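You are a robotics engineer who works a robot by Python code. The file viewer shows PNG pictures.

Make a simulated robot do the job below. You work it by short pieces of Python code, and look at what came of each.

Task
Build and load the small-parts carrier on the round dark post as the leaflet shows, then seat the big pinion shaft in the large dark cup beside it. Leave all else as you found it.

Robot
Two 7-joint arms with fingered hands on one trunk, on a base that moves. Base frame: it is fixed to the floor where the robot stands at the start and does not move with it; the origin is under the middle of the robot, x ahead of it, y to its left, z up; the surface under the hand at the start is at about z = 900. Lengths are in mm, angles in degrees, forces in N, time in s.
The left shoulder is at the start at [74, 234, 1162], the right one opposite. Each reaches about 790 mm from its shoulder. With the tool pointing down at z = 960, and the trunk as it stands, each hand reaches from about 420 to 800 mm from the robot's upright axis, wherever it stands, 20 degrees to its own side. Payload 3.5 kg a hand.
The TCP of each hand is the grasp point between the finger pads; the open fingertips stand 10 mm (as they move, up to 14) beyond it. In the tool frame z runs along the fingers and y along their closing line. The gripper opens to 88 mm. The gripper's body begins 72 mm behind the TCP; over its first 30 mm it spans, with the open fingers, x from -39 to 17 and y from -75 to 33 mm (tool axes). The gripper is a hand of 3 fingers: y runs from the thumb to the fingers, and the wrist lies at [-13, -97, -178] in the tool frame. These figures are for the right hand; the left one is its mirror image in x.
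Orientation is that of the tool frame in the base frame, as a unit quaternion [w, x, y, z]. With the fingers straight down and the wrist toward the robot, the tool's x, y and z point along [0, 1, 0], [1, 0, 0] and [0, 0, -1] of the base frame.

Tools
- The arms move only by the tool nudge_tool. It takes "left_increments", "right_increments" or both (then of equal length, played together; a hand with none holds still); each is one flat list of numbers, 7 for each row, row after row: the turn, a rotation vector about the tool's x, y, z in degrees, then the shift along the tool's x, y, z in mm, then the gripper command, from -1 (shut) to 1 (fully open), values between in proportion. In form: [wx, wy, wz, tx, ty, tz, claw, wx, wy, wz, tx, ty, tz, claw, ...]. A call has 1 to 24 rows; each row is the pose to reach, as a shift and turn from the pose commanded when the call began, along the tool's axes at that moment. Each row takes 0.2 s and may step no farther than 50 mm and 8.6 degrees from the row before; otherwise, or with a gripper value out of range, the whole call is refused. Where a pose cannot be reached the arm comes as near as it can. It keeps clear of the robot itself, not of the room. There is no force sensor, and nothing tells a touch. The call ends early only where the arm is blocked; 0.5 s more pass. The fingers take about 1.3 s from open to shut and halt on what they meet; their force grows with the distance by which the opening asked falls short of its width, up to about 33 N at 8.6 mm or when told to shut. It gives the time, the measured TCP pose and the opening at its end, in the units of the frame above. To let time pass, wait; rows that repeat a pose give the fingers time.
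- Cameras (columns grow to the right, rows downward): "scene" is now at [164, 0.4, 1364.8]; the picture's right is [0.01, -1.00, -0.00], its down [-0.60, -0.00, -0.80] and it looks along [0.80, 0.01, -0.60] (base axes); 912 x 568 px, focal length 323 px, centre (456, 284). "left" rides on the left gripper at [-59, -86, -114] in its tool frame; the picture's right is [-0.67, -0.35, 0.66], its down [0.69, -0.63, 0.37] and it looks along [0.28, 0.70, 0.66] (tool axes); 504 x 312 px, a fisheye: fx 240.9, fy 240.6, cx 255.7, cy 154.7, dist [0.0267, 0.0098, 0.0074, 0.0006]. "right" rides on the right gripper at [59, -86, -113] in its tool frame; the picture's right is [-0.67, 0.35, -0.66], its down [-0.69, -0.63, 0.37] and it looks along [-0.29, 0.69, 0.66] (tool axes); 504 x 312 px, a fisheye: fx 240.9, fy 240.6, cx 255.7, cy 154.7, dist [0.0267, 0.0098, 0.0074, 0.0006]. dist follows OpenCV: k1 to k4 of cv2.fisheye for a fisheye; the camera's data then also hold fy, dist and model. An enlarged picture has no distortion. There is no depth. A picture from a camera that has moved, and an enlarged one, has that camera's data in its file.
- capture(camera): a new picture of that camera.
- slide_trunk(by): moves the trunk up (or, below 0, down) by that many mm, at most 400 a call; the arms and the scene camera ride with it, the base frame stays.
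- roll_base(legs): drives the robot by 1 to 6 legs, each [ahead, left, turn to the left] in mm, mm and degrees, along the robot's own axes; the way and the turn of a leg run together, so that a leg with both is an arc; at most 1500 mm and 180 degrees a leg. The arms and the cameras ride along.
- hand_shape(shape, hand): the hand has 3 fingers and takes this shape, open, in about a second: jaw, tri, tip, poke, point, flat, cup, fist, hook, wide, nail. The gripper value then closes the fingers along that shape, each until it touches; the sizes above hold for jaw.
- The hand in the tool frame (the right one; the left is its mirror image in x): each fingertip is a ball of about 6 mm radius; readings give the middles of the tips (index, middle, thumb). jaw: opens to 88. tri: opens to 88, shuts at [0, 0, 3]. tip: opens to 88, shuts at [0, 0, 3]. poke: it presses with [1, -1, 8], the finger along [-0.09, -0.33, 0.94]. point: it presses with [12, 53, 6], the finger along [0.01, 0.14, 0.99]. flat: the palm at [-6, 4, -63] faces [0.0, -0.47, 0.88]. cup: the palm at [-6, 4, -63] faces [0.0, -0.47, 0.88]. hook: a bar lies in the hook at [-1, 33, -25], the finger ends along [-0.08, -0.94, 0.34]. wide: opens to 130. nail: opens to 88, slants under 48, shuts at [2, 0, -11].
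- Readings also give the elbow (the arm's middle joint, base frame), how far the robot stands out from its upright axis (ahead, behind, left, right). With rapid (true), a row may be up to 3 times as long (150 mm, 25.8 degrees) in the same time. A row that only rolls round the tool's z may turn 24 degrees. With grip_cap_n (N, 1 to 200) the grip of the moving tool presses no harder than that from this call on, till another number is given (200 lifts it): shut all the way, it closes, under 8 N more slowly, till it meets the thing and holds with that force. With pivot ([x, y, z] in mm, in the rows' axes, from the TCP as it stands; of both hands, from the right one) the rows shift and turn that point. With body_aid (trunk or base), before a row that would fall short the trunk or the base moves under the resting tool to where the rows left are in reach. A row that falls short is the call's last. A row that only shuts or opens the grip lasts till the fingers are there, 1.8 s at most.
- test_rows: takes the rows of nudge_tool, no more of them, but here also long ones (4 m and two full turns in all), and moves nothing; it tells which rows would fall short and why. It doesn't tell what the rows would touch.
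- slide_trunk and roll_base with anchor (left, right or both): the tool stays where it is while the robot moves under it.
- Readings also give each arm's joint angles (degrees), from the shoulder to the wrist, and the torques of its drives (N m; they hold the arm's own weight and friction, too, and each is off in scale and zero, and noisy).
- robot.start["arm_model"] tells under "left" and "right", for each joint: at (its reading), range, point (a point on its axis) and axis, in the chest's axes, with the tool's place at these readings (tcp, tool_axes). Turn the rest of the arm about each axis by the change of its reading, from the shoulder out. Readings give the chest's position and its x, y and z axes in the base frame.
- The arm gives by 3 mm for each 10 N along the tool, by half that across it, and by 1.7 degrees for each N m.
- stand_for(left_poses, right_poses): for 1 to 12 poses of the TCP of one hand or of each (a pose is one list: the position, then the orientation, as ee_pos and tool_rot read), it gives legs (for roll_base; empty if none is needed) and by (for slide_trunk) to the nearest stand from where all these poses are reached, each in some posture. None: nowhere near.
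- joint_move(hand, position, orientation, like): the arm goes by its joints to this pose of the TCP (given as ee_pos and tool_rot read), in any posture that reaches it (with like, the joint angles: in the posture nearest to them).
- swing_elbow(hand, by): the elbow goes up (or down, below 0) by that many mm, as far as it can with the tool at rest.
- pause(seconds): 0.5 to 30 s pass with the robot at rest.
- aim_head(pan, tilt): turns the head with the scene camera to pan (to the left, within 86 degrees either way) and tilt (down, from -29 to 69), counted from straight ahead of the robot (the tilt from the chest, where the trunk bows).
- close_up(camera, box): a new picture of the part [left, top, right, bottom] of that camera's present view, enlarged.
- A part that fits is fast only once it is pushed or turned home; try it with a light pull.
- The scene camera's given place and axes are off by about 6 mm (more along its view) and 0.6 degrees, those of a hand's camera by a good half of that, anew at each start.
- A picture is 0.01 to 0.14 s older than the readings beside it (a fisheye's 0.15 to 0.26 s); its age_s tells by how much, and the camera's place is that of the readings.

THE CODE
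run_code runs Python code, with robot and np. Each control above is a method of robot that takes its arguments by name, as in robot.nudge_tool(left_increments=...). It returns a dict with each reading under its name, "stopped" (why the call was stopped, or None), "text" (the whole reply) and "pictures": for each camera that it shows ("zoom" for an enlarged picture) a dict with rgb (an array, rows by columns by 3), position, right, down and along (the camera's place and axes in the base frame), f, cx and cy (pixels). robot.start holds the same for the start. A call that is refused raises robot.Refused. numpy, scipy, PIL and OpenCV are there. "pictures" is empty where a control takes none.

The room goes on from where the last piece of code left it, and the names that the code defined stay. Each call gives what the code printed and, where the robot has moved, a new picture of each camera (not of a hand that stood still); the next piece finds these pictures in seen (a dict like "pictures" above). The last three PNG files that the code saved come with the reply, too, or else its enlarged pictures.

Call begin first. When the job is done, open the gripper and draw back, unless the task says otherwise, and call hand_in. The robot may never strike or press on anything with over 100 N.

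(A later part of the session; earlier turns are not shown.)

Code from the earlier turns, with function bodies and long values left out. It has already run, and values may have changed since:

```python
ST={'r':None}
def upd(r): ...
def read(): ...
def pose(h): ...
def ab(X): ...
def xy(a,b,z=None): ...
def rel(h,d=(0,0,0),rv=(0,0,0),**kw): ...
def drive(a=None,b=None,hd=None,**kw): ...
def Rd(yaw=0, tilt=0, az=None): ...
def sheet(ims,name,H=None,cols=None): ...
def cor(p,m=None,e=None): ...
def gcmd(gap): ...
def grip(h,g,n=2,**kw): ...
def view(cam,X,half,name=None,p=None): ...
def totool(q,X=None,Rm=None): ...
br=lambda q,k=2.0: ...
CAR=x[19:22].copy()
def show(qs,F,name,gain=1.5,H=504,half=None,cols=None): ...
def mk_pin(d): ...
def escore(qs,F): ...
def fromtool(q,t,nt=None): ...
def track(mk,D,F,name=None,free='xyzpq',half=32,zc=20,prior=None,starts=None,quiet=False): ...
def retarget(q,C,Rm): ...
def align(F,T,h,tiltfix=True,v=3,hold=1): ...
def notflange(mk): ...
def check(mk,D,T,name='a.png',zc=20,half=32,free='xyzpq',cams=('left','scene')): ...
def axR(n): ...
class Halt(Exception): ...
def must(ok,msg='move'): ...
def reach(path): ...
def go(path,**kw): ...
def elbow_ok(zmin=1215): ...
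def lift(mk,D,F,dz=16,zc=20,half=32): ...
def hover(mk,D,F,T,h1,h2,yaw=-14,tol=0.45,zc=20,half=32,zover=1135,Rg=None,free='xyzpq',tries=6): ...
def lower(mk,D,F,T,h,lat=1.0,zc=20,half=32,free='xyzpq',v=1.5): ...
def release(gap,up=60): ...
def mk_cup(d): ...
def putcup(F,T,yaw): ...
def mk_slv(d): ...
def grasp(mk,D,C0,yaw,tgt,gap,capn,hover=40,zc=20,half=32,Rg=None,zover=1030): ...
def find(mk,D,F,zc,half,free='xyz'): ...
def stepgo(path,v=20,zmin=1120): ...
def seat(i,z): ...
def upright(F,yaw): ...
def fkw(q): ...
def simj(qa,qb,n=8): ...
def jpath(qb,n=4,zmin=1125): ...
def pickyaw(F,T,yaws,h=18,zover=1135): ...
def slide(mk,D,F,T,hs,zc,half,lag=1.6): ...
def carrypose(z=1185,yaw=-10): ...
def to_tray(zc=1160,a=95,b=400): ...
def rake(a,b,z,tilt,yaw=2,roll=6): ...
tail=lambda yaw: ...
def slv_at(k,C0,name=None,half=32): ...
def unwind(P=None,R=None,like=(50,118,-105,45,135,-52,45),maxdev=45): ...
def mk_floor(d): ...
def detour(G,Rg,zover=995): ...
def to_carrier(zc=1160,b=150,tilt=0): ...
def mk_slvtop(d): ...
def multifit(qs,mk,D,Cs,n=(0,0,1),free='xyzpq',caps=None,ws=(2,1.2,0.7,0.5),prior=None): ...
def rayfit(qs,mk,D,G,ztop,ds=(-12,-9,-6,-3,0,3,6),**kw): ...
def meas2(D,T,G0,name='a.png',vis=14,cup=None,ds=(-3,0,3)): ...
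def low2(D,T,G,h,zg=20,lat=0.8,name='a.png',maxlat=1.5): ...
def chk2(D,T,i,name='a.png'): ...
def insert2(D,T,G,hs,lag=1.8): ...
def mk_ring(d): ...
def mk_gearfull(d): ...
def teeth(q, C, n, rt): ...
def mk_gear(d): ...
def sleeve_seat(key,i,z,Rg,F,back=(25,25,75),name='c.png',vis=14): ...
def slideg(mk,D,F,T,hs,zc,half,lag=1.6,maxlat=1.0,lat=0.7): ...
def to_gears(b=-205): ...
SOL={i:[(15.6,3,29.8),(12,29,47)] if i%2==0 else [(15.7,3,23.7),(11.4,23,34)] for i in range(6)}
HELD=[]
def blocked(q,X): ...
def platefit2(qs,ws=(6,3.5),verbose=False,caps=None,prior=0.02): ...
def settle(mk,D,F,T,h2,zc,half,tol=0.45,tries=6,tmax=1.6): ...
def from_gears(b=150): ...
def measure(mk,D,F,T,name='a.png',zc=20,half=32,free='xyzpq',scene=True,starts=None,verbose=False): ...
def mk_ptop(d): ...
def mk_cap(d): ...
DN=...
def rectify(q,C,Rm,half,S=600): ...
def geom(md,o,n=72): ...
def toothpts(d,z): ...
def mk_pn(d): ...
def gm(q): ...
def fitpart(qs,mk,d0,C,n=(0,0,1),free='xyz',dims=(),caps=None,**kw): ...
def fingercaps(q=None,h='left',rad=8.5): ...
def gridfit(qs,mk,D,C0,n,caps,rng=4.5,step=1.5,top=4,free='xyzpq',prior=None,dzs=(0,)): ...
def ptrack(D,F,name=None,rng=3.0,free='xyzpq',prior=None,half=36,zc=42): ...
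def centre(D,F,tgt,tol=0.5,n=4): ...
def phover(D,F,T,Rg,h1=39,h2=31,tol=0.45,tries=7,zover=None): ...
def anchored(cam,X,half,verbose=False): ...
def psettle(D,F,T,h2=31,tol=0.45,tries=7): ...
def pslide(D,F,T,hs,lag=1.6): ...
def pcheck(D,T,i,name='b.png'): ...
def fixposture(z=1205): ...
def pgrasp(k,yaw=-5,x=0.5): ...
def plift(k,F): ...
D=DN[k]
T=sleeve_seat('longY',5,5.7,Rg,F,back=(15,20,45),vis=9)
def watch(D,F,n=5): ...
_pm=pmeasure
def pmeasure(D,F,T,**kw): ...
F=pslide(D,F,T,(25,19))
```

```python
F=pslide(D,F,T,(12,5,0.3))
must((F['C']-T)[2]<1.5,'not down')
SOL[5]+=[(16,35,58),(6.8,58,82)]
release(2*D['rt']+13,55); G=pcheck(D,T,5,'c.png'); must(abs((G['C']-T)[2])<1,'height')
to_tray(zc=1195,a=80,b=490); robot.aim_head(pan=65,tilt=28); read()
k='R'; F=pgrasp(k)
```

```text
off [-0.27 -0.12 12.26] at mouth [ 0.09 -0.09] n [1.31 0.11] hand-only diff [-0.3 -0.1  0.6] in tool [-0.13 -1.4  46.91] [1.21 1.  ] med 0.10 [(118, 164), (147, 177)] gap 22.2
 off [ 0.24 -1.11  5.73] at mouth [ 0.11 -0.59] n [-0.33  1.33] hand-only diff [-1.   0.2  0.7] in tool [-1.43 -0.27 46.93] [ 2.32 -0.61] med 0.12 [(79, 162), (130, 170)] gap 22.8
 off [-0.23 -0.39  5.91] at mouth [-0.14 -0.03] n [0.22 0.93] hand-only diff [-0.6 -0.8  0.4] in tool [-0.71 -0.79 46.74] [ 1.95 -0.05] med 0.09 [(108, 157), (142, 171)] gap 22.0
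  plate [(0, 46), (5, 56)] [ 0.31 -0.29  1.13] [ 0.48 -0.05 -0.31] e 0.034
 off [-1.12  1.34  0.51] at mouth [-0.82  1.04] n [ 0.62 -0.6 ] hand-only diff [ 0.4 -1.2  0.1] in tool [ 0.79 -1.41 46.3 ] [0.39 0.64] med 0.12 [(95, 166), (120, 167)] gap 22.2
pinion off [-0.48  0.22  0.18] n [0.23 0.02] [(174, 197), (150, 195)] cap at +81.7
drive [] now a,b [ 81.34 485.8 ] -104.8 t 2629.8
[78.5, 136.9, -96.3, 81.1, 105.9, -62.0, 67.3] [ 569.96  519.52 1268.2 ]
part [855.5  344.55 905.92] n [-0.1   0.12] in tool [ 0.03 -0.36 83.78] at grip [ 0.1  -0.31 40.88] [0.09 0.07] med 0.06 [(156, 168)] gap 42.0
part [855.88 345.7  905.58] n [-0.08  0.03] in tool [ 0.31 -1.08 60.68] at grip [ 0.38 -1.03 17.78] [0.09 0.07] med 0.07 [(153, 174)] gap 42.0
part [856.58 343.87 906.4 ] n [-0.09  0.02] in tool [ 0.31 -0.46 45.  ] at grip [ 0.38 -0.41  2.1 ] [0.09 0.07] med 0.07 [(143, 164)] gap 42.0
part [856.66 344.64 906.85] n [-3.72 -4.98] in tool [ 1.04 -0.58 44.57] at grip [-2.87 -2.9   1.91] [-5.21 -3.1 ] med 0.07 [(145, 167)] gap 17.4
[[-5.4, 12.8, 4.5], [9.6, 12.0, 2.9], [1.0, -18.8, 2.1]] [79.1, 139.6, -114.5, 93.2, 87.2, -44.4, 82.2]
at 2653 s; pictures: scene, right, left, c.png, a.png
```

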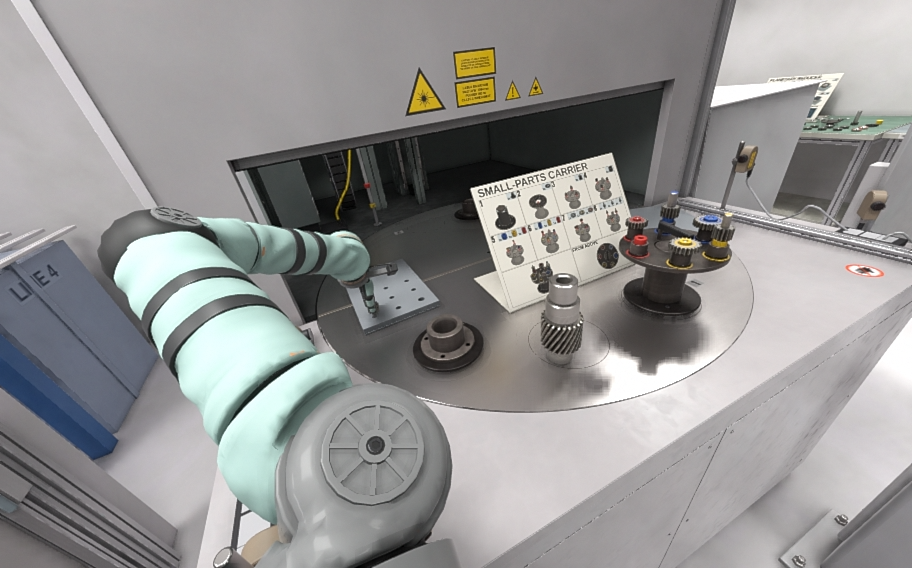

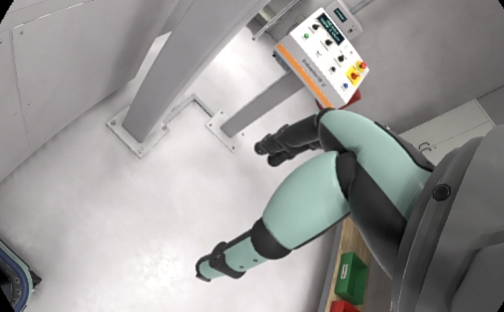

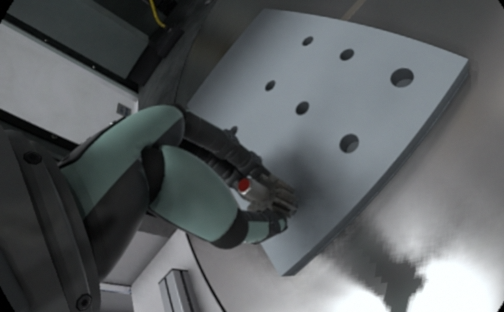

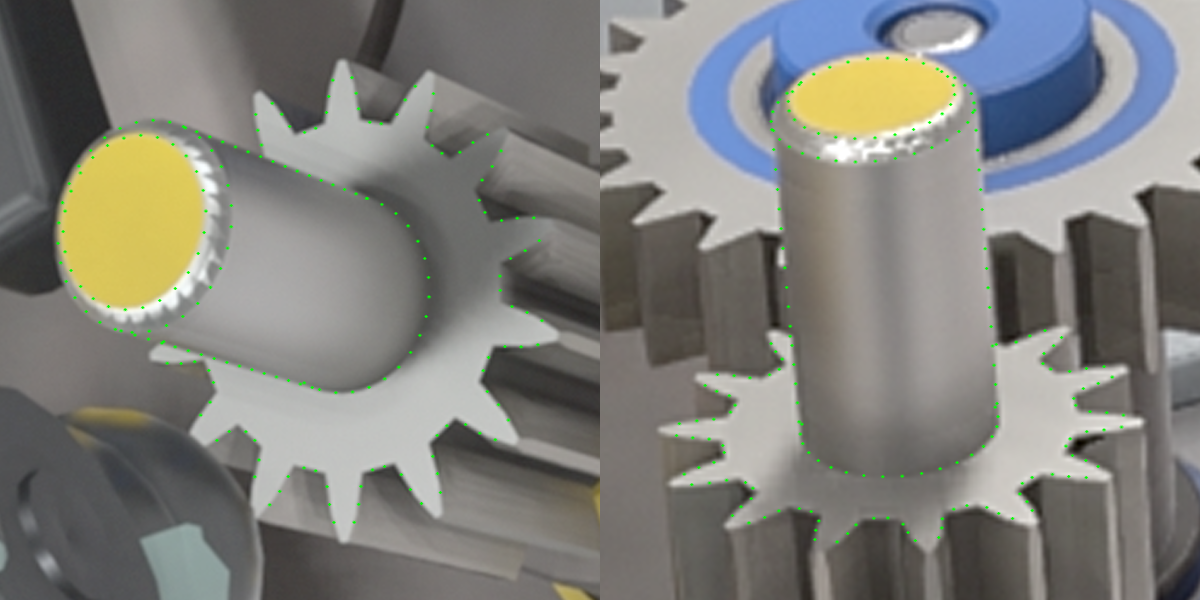

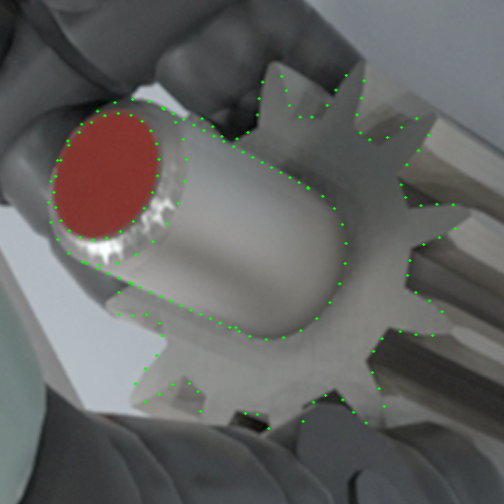

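```python
D=dict(DN[k],hid=99)
def regrip(D,x,y=-0.7,capn=8):
    grip('left',gcmd(2*D['rt']+14),n=4); read()
    F=ptrack(D,dict(t=np.array([0.8,-0.6,45.5]),nt=np.array([0.,0,-1.])),rng=3.75)
    F=centre(D,F,(x,y,46),tol=0.4)
    grip('left',-1,n=3,grip_cap_n=capn); read(); F=ptrack(D,F,'a.png',rng=4.5); print(ST['r']['left_fingertips']); return F
F=regrip(D,1.3,-1.2,6)
```

```text
part [855.91 340.63 906.37] n [-2.51 -1.78] in tool [-2.98 -0.83 45.02] at grip [-4.42 -2.47  2.18] [-1.92 -2.19] med 0.14 [(93, 176)] gap 40.5
part [854.87 340.02 907.38] n [-2.6  -1.77] in tool [ 0.38 -2.25 43.93] at grip [-1.06 -3.89  1.09] [-1.92 -2.19] med 0.10 [(97, 158)] gap 40.5
part [851.37 338.11 910.51] n [-2.55 -1.76] in tool [-0.22 -3.17 44.31] at grip [-1.66 -4.81  1.47] [-1.92 -2.19] med 0.10 [(104, 159)] gap 40.5
part [850.77 338.3  909.2 ] n [-2.54 -1.74] in tool [ 1.54 -1.43 46.1 ] at grip [ 0.11 -3.07  3.26] [-1.92 -2.19] med 0.11 [(105, 161)] gap 40.5
part [855.4  345.46 906.49] n [-5.27 -4.81] in tool [ 9.    2.34 48.44] at grip [ 5.1  -1.13  5.86] [-5.21 -4.63] med 0.06 [(111, 132)] gap 20.7
[[-5.9, 13.4, 3.1], [8.5, 15.1, 3.5], [0.7, -17.5, 2.1]]
at 2677 s; pictures: scene, left, a.png
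```

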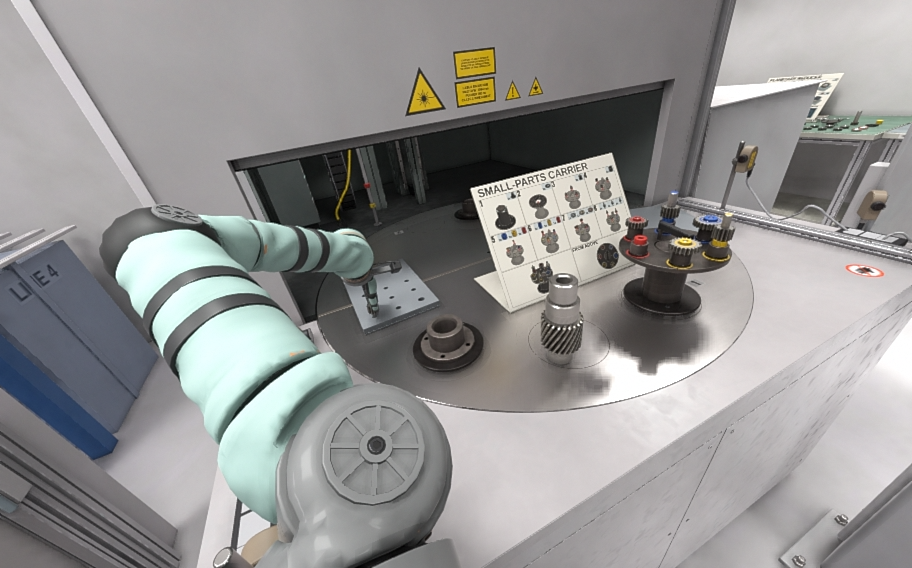

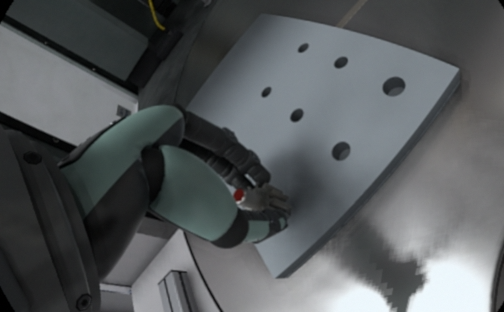

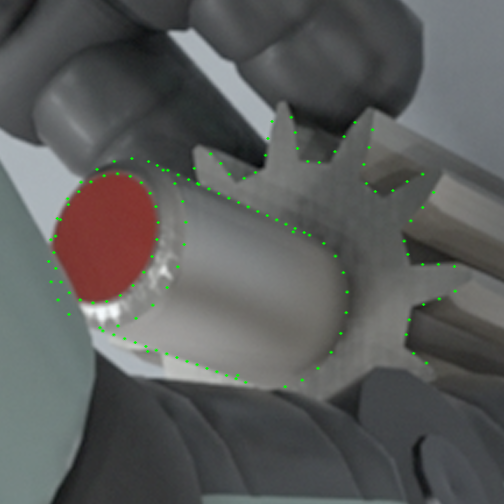

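```python
def ptrack2(D,F,name=None,tilts=((0,0),(4,4),(4,-4),(-4,4),(-4,-4)),rng=3.0):
    """several lean hypotheses, pivoting about the gear top"""
    P,R=pose('left'); q=cor(view('left',P+R@(F['t']+F['nt']*45),36)); C0,n0=fromtool(q,F['t'],F['nt']); Xg=C0+n0*52; out=[]; caps=fingercaps(q)
    for p_,q_ in tilts:
        n=n0+np.radians(xy(p_,q_,0)); n/=np.linalg.norm(n)
        try: out.append(gridfit([q],mk_pn,D,Xg-n*52,n,caps,rng=rng,top=2))
        except Exception: pass
    G=max(out,key=lambda G:G['inl'][0][0]/G['inl'][0][1]-G['med']); G['q']=q; G['t'],Rw=totool(q,G['C']); G['nt']=Rw@G['n']; G['tg']=G['t']+G['nt']*43
    print('part',ab(G['C']),'n',np.degrees(ab(G['n'])[:2]),'in tool',G['t'],'at grip',G['tg'],np.degrees(G['nt'][:2]),'med %.2f'%G['med'],G['inl'],'gap',ST['r']['left_finger_gap'])
    if name: show([q],G,name)
    return G
for i in range(3):
    d=-F['n'][:2]*43
    if np.linalg.norm(d)<0.7: break
    tg=F['tg'].copy(); rel('left',(d[0],d[1],0),v=1.5,hold=1); read(); nt=pose('left')[1].T@[0,0,1.]
    F=ptrack2(D,dict(t=tg-nt*43,nt=nt),'a.png',tilts=((0,0),(-2,-2),(2,2)))
```

```text
part [855.93 344.72 906.39] n [-1.7   1.06] in tool [ 3.36 -0.38 49.28] at grip [ 4.13 -1.59  6.3 ] [ 1.02 -1.61] med 0.06 [(98, 118)] gap 20.7
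part [858.09 345.41 906.4 ] n [-0.84  0.37] in tool [ 4.54 -0.95 49.73] at grip [ 4.81 -1.47  6.73] [ 0.37 -0.69] med 0.05 [(98, 115)] gap 19.4
at 2687 s; pictures: scene, left, a.png
```

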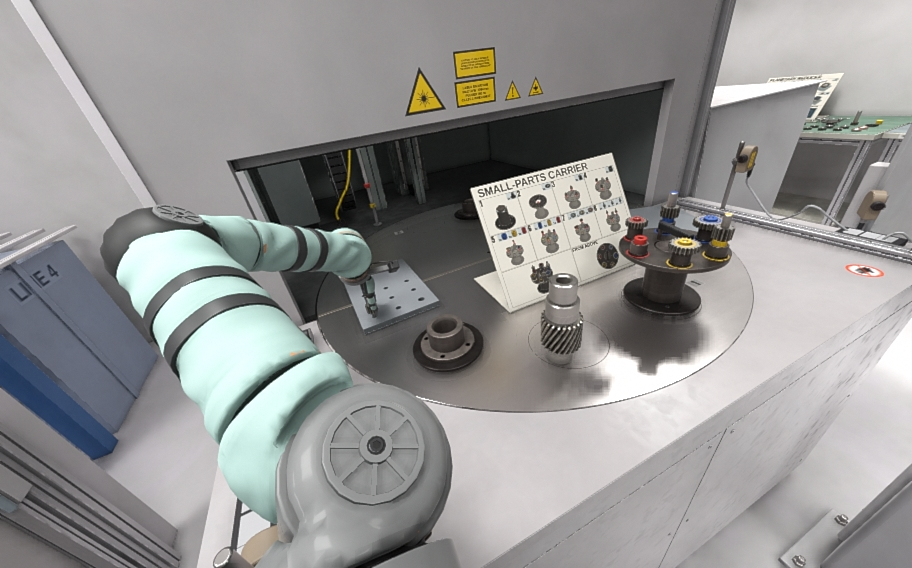

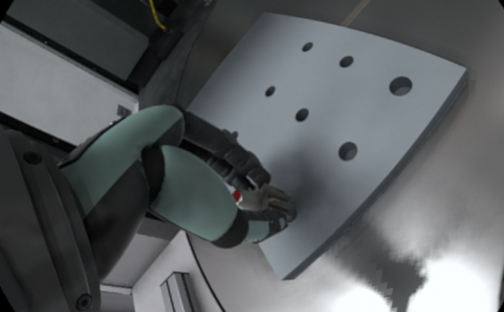

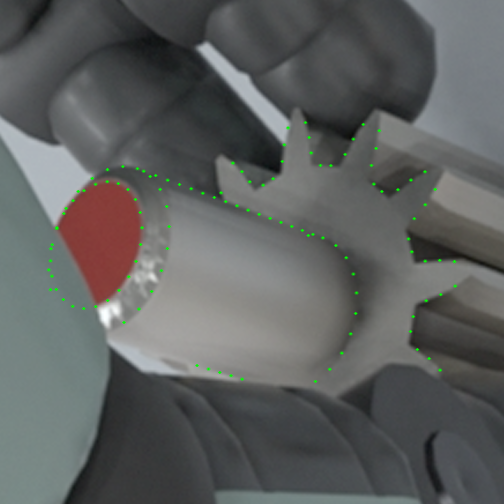

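```python
grip('left',gcmd(2*D['rt']+14),n=4); read(); F=ptrack2(D,F,'b.png')
def centre2(D,F,tg,tol=0.45,n=5):
    tg=np.array(tg,float)
    for i in range(n):
        e=F['tg']-tg
        if np.linalg.norm(e[:2])<tol and abs(e[2])<1.2: break
        must(np.linalg.norm(e)<7,'far off'); rel('left',pose('left')[1]@e,v=3,hold=1); read(); F['t']=F['t']-e; F=ptrack2(D,F,tilts=((0,0),))
    return F
F=centre2(D,F,(1.3,-1.0,3.0))
grip('left',-1,n=3,grip_cap_n=5); read(); F=ptrack2(D,F,'a.png'); print(ST['r']['left_fingertips'])
```

```text
part [857.56 345.38 906.44] n [0.53 0.08] in tool [ 4.42 -1.58 49.85] at grip [ 4.58 -1.02  6.86] [0.21 0.74] med 0.05 [(128, 148)] gap 39.9
part [856.55 344.95 906.24] n [ 0.63 -0.01] in tool [ 1.14 -2.36 45.94] at grip [ 1.31 -1.78  2.95] [0.22 0.78] med 0.05 [(137, 156)] gap 39.9
part [856.22 344.45 906.28] n [0.42 0.03] in tool [ 0.43 -1.54 46.16] at grip [ 0.58 -1.06  3.16] [0.2  0.64] med 0.06 [(150, 162)] gap 39.9
part [856.23 344.42 906.28] n [0.41 0.05] in tool [ 0.41 -1.52 46.16] at grip [ 0.58 -1.05  3.17] [0.22 0.63] med 0.06 [(146, 162)] gap 39.9
part [855.38 344.56 906.21] n [0.68 0.04] in tool [ 1.91 -1.22 46.38] at grip [ 2.07 -0.65  3.39] [0.21 0.75] med 0.05 [(136, 156)] gap 39.9
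part [855.77 345.15 906.58] n [ 0.62 -0.01] in tool [ 1.1  -1.74 45.78] at grip [ 1.23 -1.19  2.78] [0.17 0.73] med 0.05 [(137, 157)] gap 39.9
part [855.66 345.5  906.81] n [1.28 0.5 ] in tool [ 1.51 -2.02 45.46] at grip [ 2.06 -1.02  2.48] [0.73 1.34] med 0.06 [(117, 147)] gap 22.6
[[-4.0, 14.6, 3.3], [9.8, 16.7, 2.7], [0.5, -18.0, 2.3]]
at 2715 s; pictures: scene, left, b.png, a.png
```

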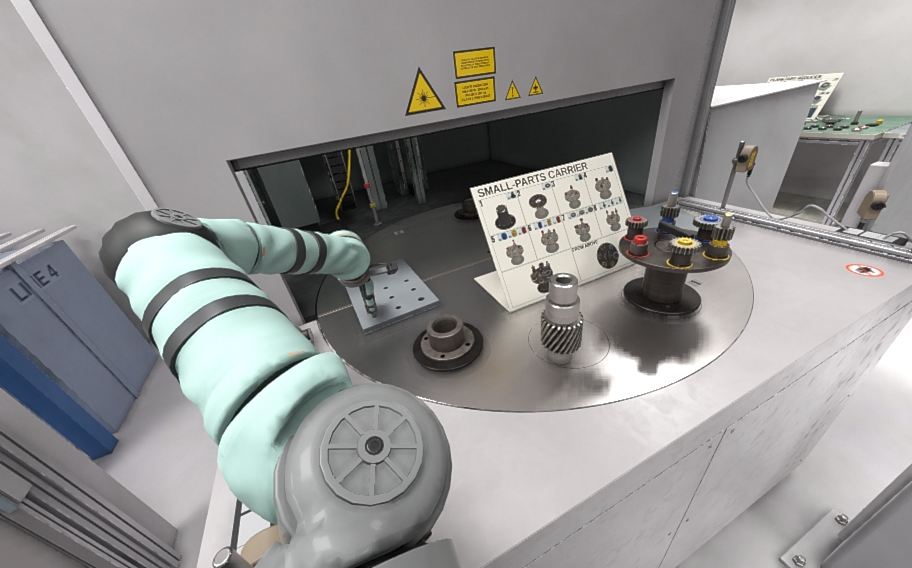

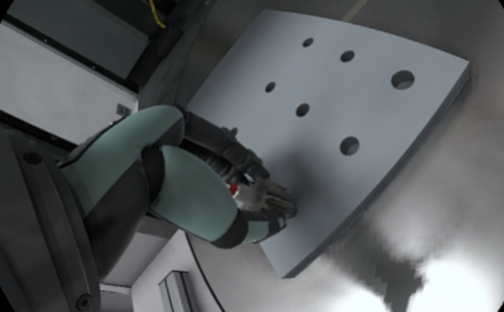

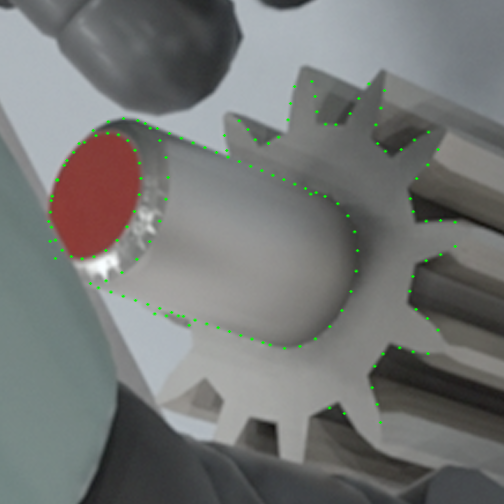

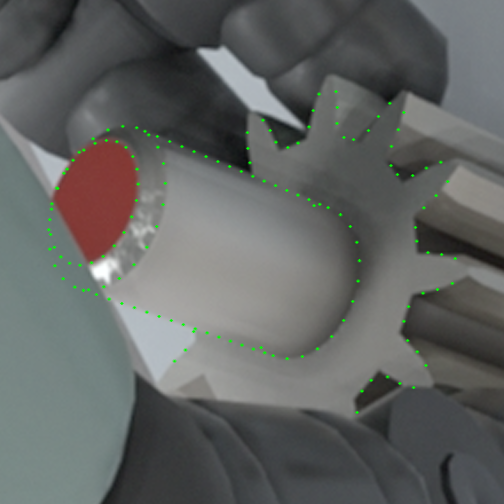

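```python
F=plift(k,F); D=DN[k]
to_carrier(zc=1195,b=175); F=ptrack2(D,F,'a.png')
Rg=pickyaw(F,seat(3,5.8),(-5,-12,0),h=31,zover=1190)
T=sleeve_seat('longR',3,5.7,Rg,F,back=(15,22,45),vis=9); T[2]=CAR[2]+5.8; print(ST['r']['left_joint angles'])
```

```text
part [855.23 343.88 912.61] n [1.75 1.21] in tool [ 0.59 -2.79 45.7 ] at grip [ 1.71 -1.45  2.84] [1.48 1.78] med 0.05 [(116, 147)] gap 22.3
part [854.87 342.72 920.61] n [1.63 1.42] in tool [ 0.19 -2.81 45.7 ] at grip [ 1.46 -1.54  2.84] [1.7 1.7] med 0.06 [(121, 146)] gap 22.4
part [856.38 342.83 933.12] n [1.7  1.43] in tool [ 0.17 -2.93 45.63] at grip [ 1.43 -1.67  2.76] [1.67 1.69] med 0.05 [(119, 146)] gap 22.4
part [856.77 342.94 932.94] n [1.54 1.42] in tool [ 0.32 -2.55 45.81] at grip [ 1.55 -1.41  2.94] [1.65 1.53] med 0.05 [(139, 169)] gap 22.4
[ 855.  342. 1008.] elbow [ 557.  549. 1274.] [78.3, 143.8, -104.3, 93.1, 96.3, -54.6, 76.3]
[ 859.  276. 1042.] elbow [ 572.  519. 1269.] [77.2, 136.8, -94.8, 87.1, 102.7, -61.7, 73.0]
[ 851.  251. 1075.] elbow [ 578.  508. 1271.] [77.7, 134.5, -87.4, 85.3, 105.0, -71.7, 76.0]
[ 749.  206. 1106.] elbow [ 566.  514. 1292.] [72.8, 137.2, -71.8, 105.0, 107.4, -87.2, 98.9]
[ 680.  157. 1196.] elbow [ 578.  462. 1299.] [63.6, 128.1, -41.1, 100.3, 125.7, -118.6, 116.6]
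drive [] now a,b [ 63.34 178.58] -105.1 t 2747.6
part [ 659.86 -153.15 1149.92] n [1.31 3.47] in tool [-0.99 -1.82 46.39] at grip [ 1.62 -1.5   3.47] [3.47 0.42] med 0.04 [(131, 167)] gap 20.7
yaw -5
sleeve at [ 0.32 -0.69 -0.07] [(178, 196), (160, 193)] hand only [ 0.36 -0.65  0.  ]
[48.4, 127.1, -26.8, 113.2, 135.4, -128.1, 142.0]
at 2762 s; pictures: scene, right, left, b.png, a.png, c.png
```

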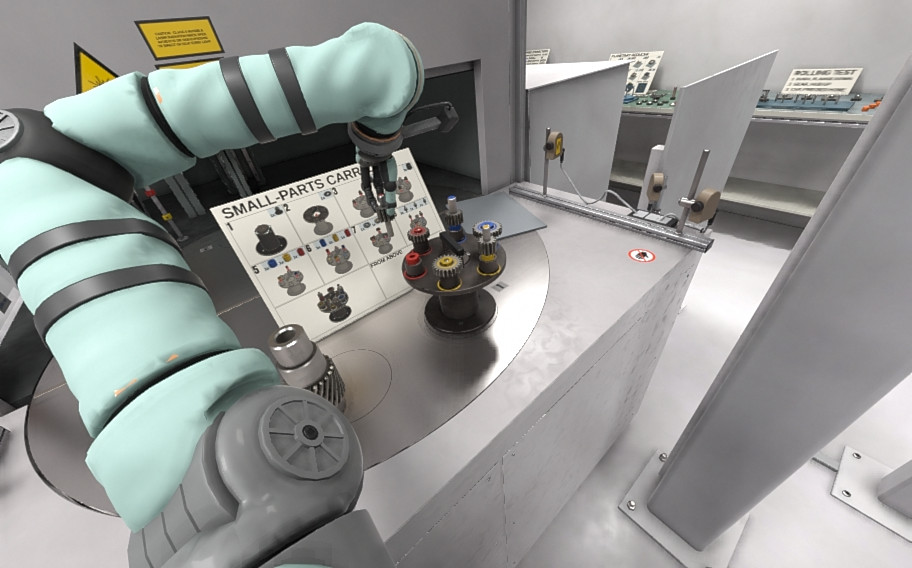

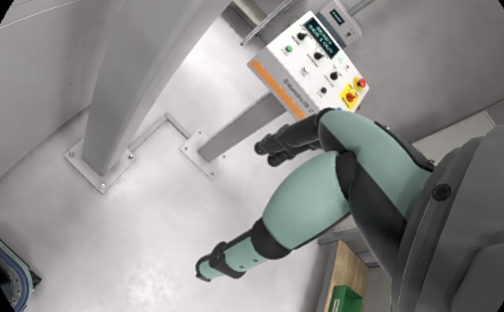

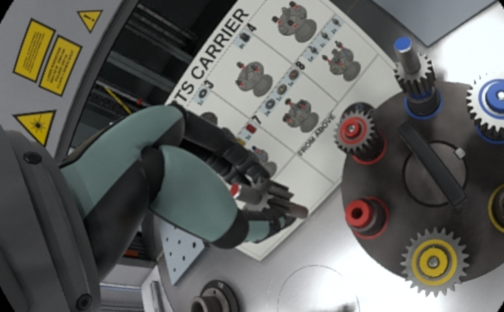

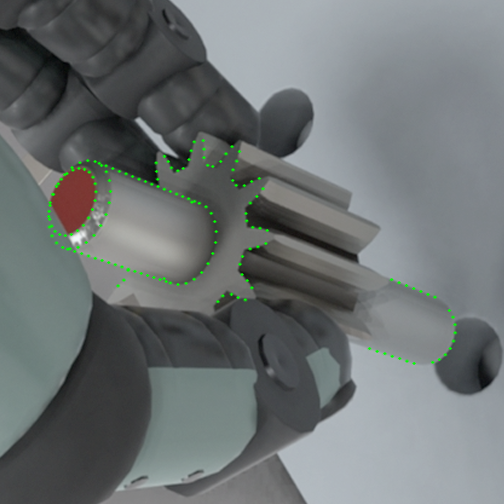

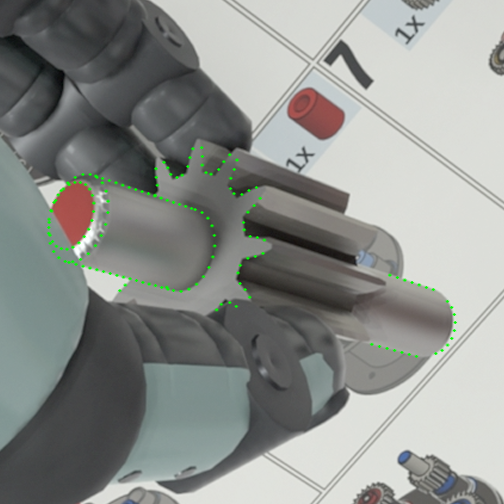

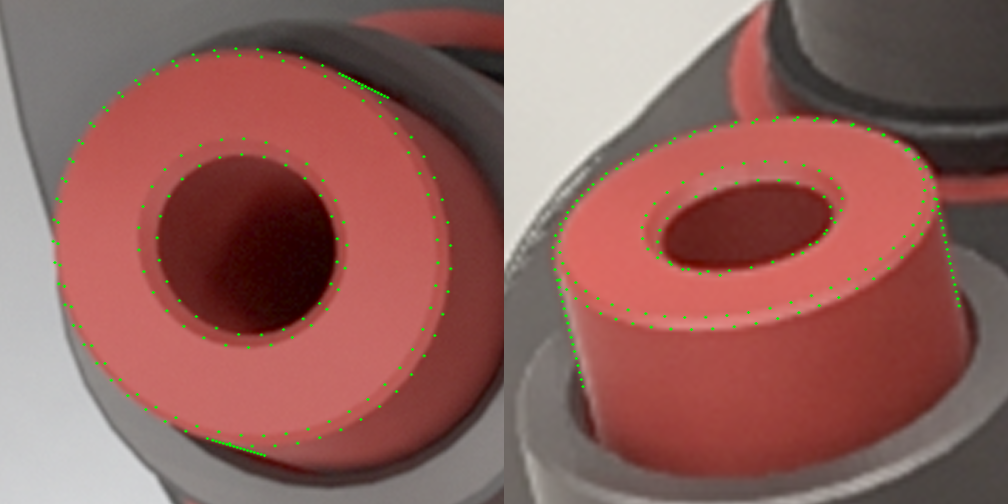

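```python
F=ptrack2(D,F); F=phover(D,F,T,upright(F,-3)); print(ST['r']['left_joint angles'])
F=pslide(D,F,T,(25,19))
```

```text
part [ 586.26 -154.04 1111.63] n [ 1.06 -0.92] in tool [-0.77 -2.65 46.25] at grip [ 1.24 -1.48  3.32] [2.68 1.57] med 0.06 [(149, 169)] gap 20.8
 off [-0.2  -0.77 38.51] at mouth [-0.2  -0.77] n [-0.08 -0.02] hand-only diff [-0.2 -0.2  0.2] in tool [-1.19 -2.17 46.6 ] [3.03 1.23] med 0.09 [(151, 170), (46, 142)] gap 21.4
 off [ 0.32 -0.79 38.24] at mouth [ 0.32 -0.79] n [-0.62  0.11] hand-only diff [-0.1 -0.   0.2] in tool [-1.18 -1.68 46.89] [3.14 0.67] med 0.09 [(146, 170), (49, 152)] gap 20.6
 off [-0.05 -0.89 38.25] at mouth [-0.05 -0.89] n [-0.14  0.17] hand-only diff [0.4 0.3 0.3] in tool [-1.28 -2.05 46.88] [3.23 1.16] med 0.11 [(136, 171), (62, 151)] gap 21.1
Traceback (most recent call last):
  File "code186", line 2, in <module>
    F=ptrack2(D,F); F=phover(D,F,T,upright(F,-3)); print(ST['r']['left_joint angles'])
                      ~~~~~~^^^^^^^^^^^^^^^^^^^^^
  File "code173", line 16, in phover
    G=T+[0,0,h1]-Rg@F['t']; go([(np.r_[G[:2],max(zover or 0,G[2]+12)],Rg),(G,Rg)],v=12,hold=1); elbow_ok(1200); read(); F=pmeasure(D,F,T)
                                                                                                                          ~~~~~~~~^^^^^^^
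  File "code180", line 7, in pmeasure
    raise Halt('poor fit')
Halt: poor fit
at 2796 s; pictures: scene, left, a.png
```

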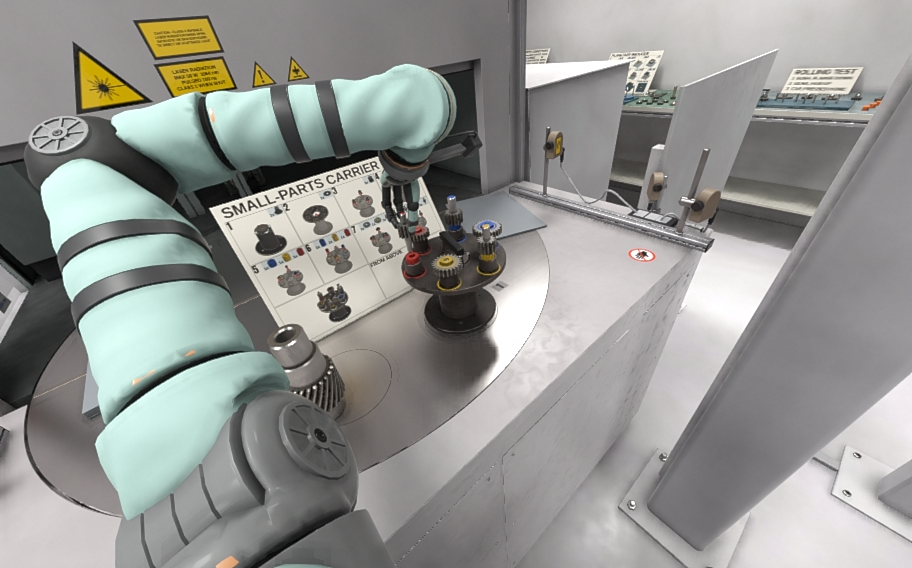

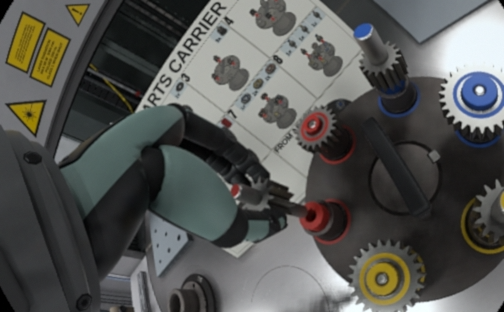

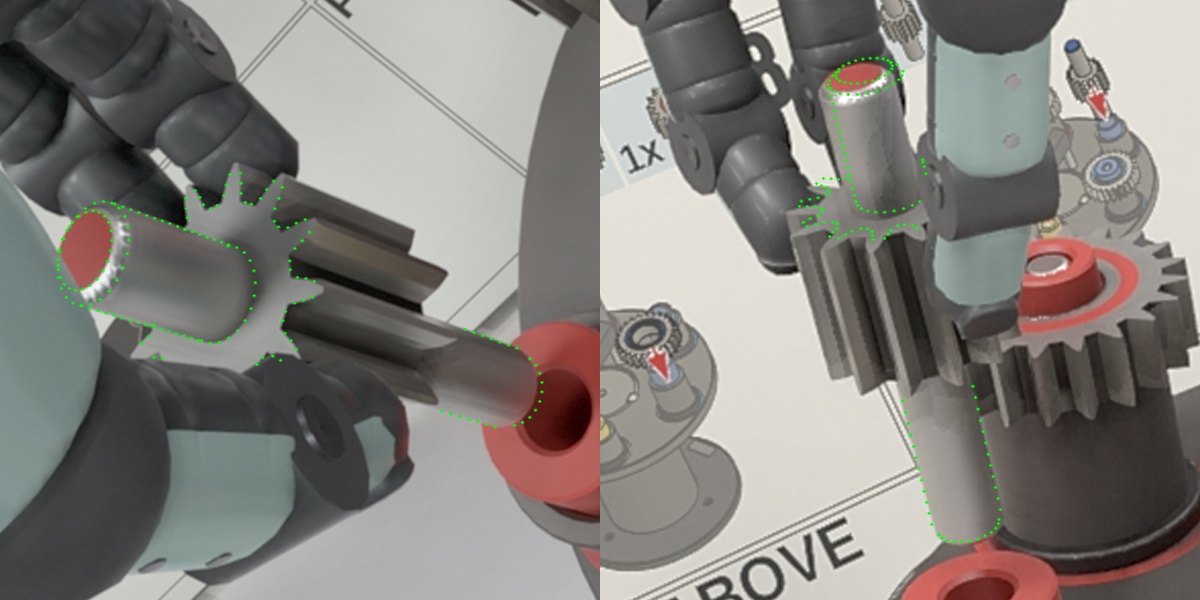

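```python
def _pm(D,F,T,name='a.png',hexp=None,rng=2.25,mouth=28.2,dims=()):
    P,R=pose('left'); C=P+R@F['t']; h=(C-T)[2] if hexp is None else hexp
    d=dict(D,hid=max(0,mouth+0.7-h)); HELD[:]=[(C,D['rs'],0,82),(C,D['rt'],29.9,52)]
    ql=anchored('left',P+R@(F['t']+F['nt']*40),38); qsn=anchored('scene',C+[0,0,30],50); HELD[:]=[]
    C0,n=fromtool(ql,F['t'],F['nt']); caps=fingercaps(ql)
    F1=gridfit([ql],mk_pn,d,C0,n,caps,rng=rng,top=2); qs=[ql,qsn]; Xg=F1['C']+F1['n']*55; u=Xg-ql['position']; u/=np.linalg.norm(u); out=[]
    for s in (0,1.3,-1.3,2.5):
        G=fitpart(qs,mk_pn,d,F1['C']+u*s,F1['n'],free='xyzpq',ws=(1.2,0.8,0.6,0.45),caps=caps,dims=dims); out.append(G)
        if G['inl'][1][0]>0.7*G['inl'][1][1] and G['inl'][0][0]>0.7*G['inl'][0][1]: break
    G=max(out,key=lambda G:sum(i[0] for i in G['inl']))
    G['q']=ql; G['qs']=qs; G['t'],Rw=totool(ql,G['C']); G['nt']=Rw@G['n']; e=G['C']-T
    G['em']=e+G['n']*max(0,mouth-e[2])
    print(' off',ab(e),'at mouth',ab(G['em'])[:2],'n',np.degrees(ab(G['n'])[:2]),'hand-only diff',ab(F1['C']-G['C']).round(1),'in tool',G['t'],np.degrees(G['nt'][:2]),'med %.2f'%G['med'],G['inl'],'gap',ST['r']['left_finger_gap'])
    if name: show(qs,G,name,H=600)
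    must(G['inl'][0][0]>0.5*G['inl'][0][1] and G['inl'][1][0]>0.45*G['inl'][1][1],'poor fit')
    return G
F=pmeasure(D,F,T,dims=['rr','Ll','rs']); print({a:round(float(F['d'][a]),2) for a in ('rr','Ll','rs')})
```

```text
off [ 1.62 -1.62 36.97] at mouth [ 1.62 -1.62] n [-0.81  1.54] hand-only diff [-1.3 -0.9  1.6] in tool [-1.96 -0.3  48.3 ] [4.63 0.54] med 0.11 [(127, 173), (133, 166)] gap 21.9
{'rr': 9.51, 'Ll': 29.97, 'rs': 4.99}
at 2804 s; pictures: a.png
```

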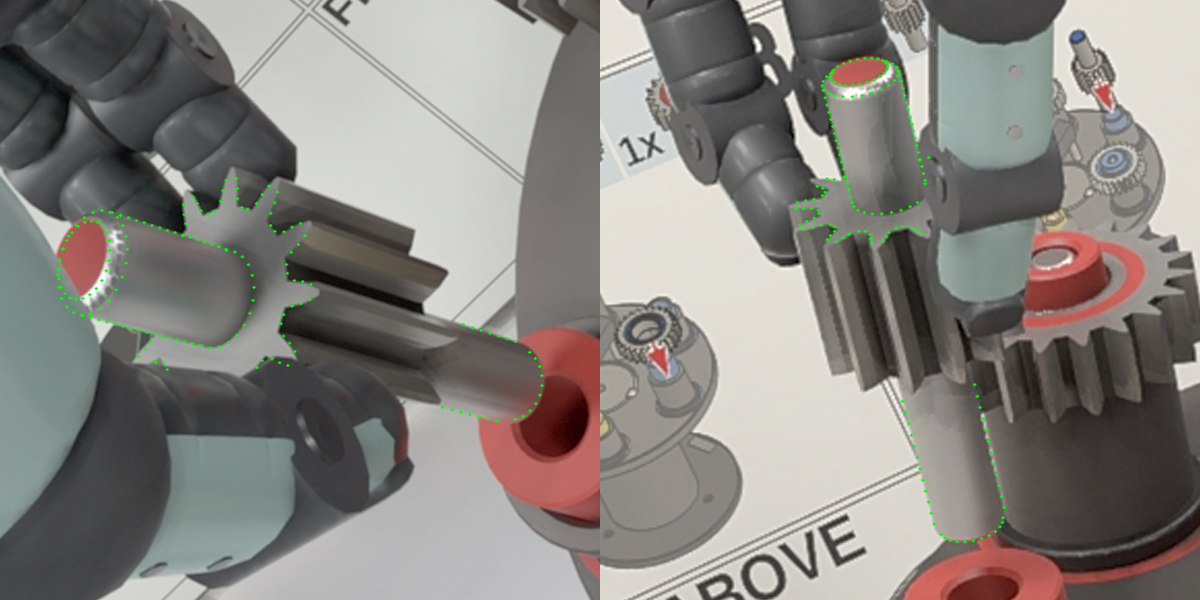

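```python
DN['R'].update(rr=9.53,rs=4.98,rc=3.78,Ll=29.95); D=DN['R']
F=psettle(D,F,T,tol=0.5); print(ST['r']['left_joint angles'])
F=pslide(D,F,T,(25,19))
```

```text
off [-0.49 -0.8  31.65] at mouth [-0.49 -0.8 ] n [0.23 1.06] hand-only diff [0.2 0.1 0.3] in tool [-2.56 -1.   47.54] [5.27 0.82] med 0.14 [(109, 170), (105, 162)] gap 20.5
 off [-1.07  1.27 30.39] at mouth [-1.07  1.27] n [ 1.12 -1.86] hand-only diff [0.6 0.2 0.5] in tool [-0.85 -1.96 47.82] [3.54 2.16] med 0.10 [(134, 168), (114, 165)] gap 19.4
 off [ 1.07 -0.56 30.46] at mouth [ 1.07 -0.56] n [-0.85  1.03] hand-only diff [-0.3 -0.2  0.7] in tool [-1.86 -1.03 48.05] [4.77 1.38] med 0.09 [(139, 167), (146, 167)] gap 21.6
 off [-0.42  0.09 32.05] at mouth [-0.42  0.09] n [-0.11 -1.1 ] hand-only diff [0.2 0.2 0. ] in tool [-1.17 -1.9  47.59] [3.18 1.3 ] med 0.12 [(103, 170), (144, 156)] gap 19.6
[28.5, 123.2, -11.8, 113.8, 132.9, -127.1, 150.7]
 off [-0.49  0.65 24.78] at mouth [-0.43  0.59] n [ 0.99 -1.09] hand-only diff [-1.  -0.7  1. ] in tool [-0.95 -2.05 47.86] [3.39 2.37] med 0.10 [(135, 158), (86, 157)] gap 22.6
 off [-0.44  0.38 19.05] at mouth [-0.57  0.29] n [-0.77 -0.59] hand-only diff [-0.5 -0.5  0.4] in tool [-1.12 -1.46 47.56] [3.78 0.68] med 0.08 [(122, 147), (119, 153)] gap 21.9
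at 2863 s; pictures: scene, left, a.png
```

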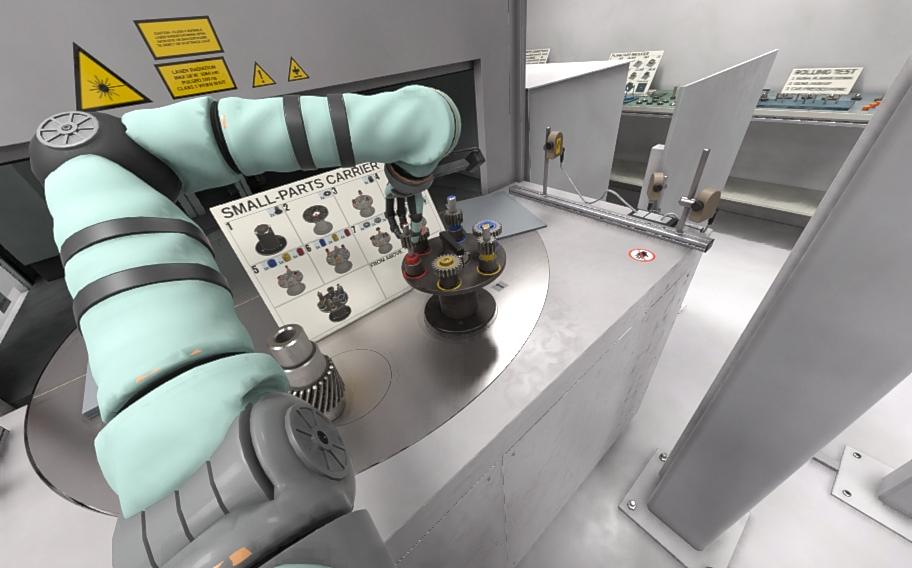

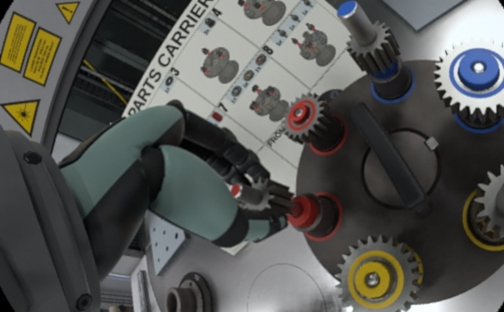

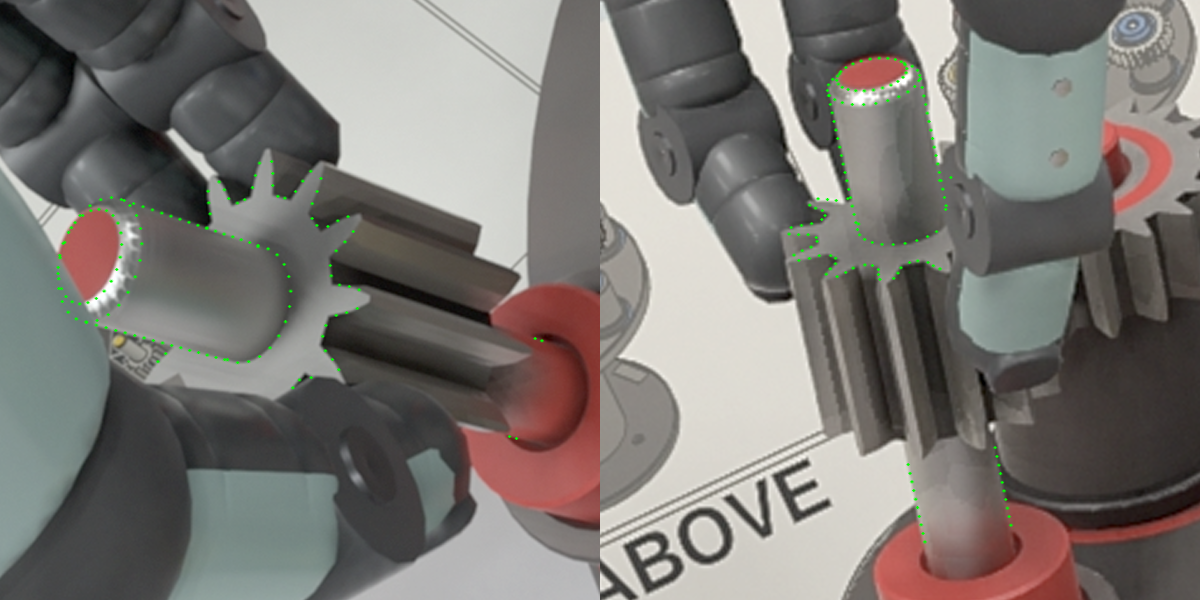

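```python
F=pslide(D,F,T,(12,5,0.3))
must((F['C']-T)[2]<1.5,'not down')
SOL[3]+=[(14,35,58),(5.3,58,76)]
release(2*D['rt']+13,55); G=pcheck(D,T,3,'b.png')
go((xy(600,-120,1195),Rd(-10)),v=20,hold=1); read()
sheet([br(view('scene',CAR+[0,0,25],95),1.4)],'c.png'); sheet([br(view('left',CAR+[0,0,25],105),1.4)],'a.png')
```

```text
off [-0.17  0.28 12.55] at mouth [0.08 0.18] n [ 0.9  -0.38] hand-only diff [ 0.2 -0.7  0.3] in tool [-1.32 -2.44 47.66] [3.94 2.27] med 0.09 [(119, 144), (120, 147)] gap 21.1
 off [ 0.23 -0.21  4.1 ] at mouth [ 0.46 -0.07] n [0.54 0.34] hand-only diff [-0.5 -0.4  1.1] in tool [-1.92 -2.05 48.28] [4.65 1.85] med 0.11 [(104, 141), (107, 135)] gap 20.7
 off [0.01 1.   0.07] at mouth [0.17 0.74] n [ 0.33 -0.52] hand-only diff [-1.4 -0.2  1.1] in tool [-1.28 -1.66 48.16] [3.76 1.65] med 0.10 [(106, 142), (104, 134)] gap 21.3
pinion off [0.03 0.58 0.11] n [ 0.11 -0.09] [(163, 173), (144, 169)] cap at +75.7
at 2915 s; pictures: scene, left, b.png, c.png, a.png
```

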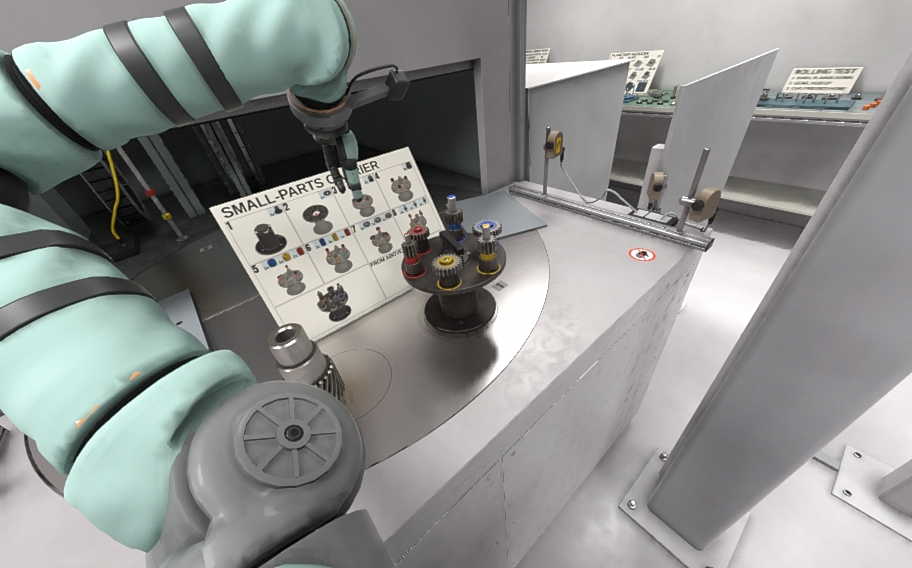

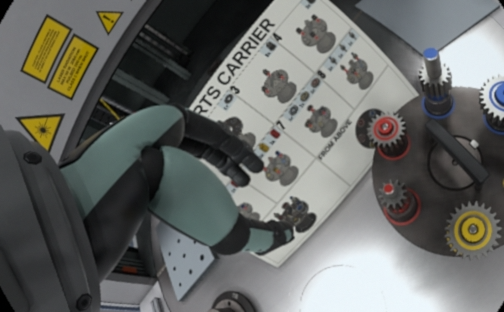

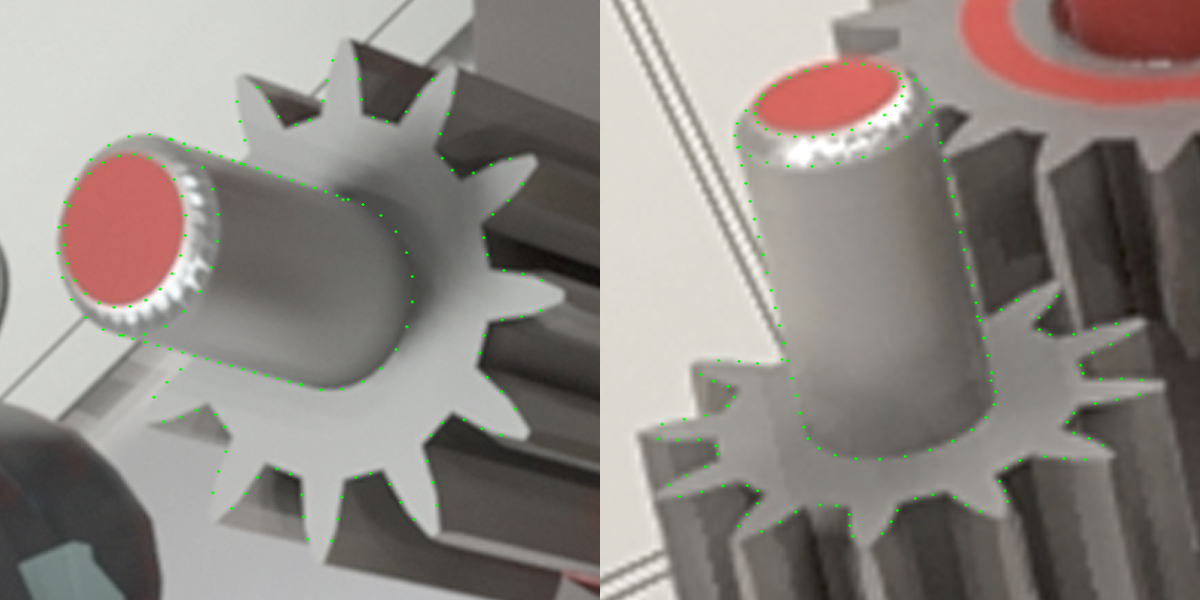

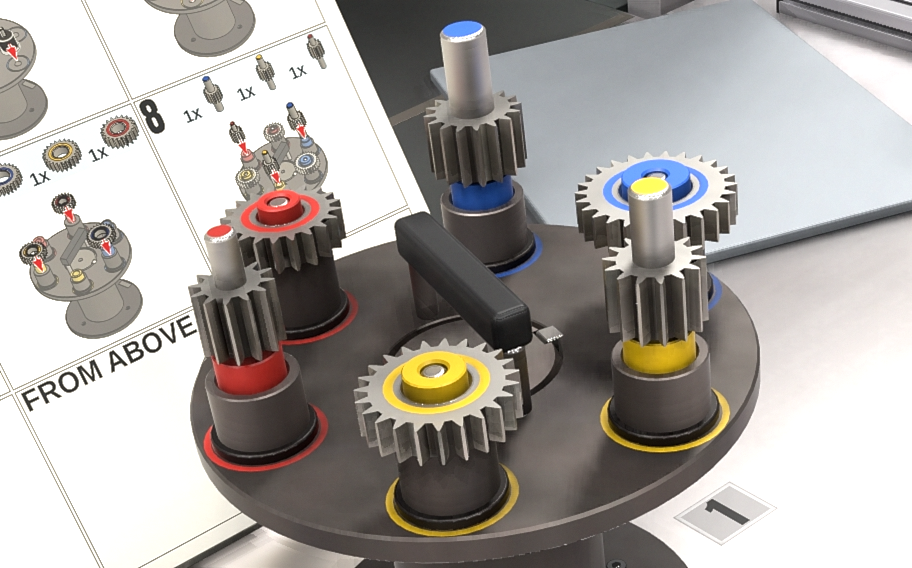

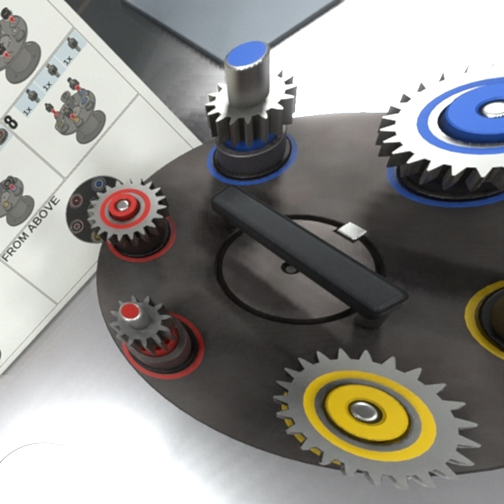

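```python
SH0=xy(527,54,903); CU0=xy(665,227,903)
ZH=[cor(view('scene',SH0+[0,0,90],105))]; ZC=[]
go(carrypose(1195),v=25); drive(70,330,-105); robot.aim_head(pan=58,tilt=38); read()
ZH+=[cor(view('scene',SH0+[0,0,90],105))]
drive(70,440,-105); read()
go((xy(650,120,1185),Rd(-10)),v=25,hold=1); read()
ZH+=[cor(view('scene',SH0+[0,0,90],105)),cor(view('left',SH0+[0,0,100],90))]; ZC+=[cor(view('scene',CU0+[0,0,30],75)),cor(view('left',CU0+[0,0,30],75))]
sheet([br(ZH[2],1.3)],'a.png'); sheet([br(ZC[0],1.5)],'b.png'); sheet([br(ZH[3],1.3),br(ZC[1],1.5)],'c.png')
```

```text
drive [] now a,b [ 70.32 331.81] -104.6 t 2922.1
drive [] now a,b [ 67.83 440.77] -105.4 t 2927.8
at 2935 s; pictures: scene, right, left, a.png, b.png, c.png
```

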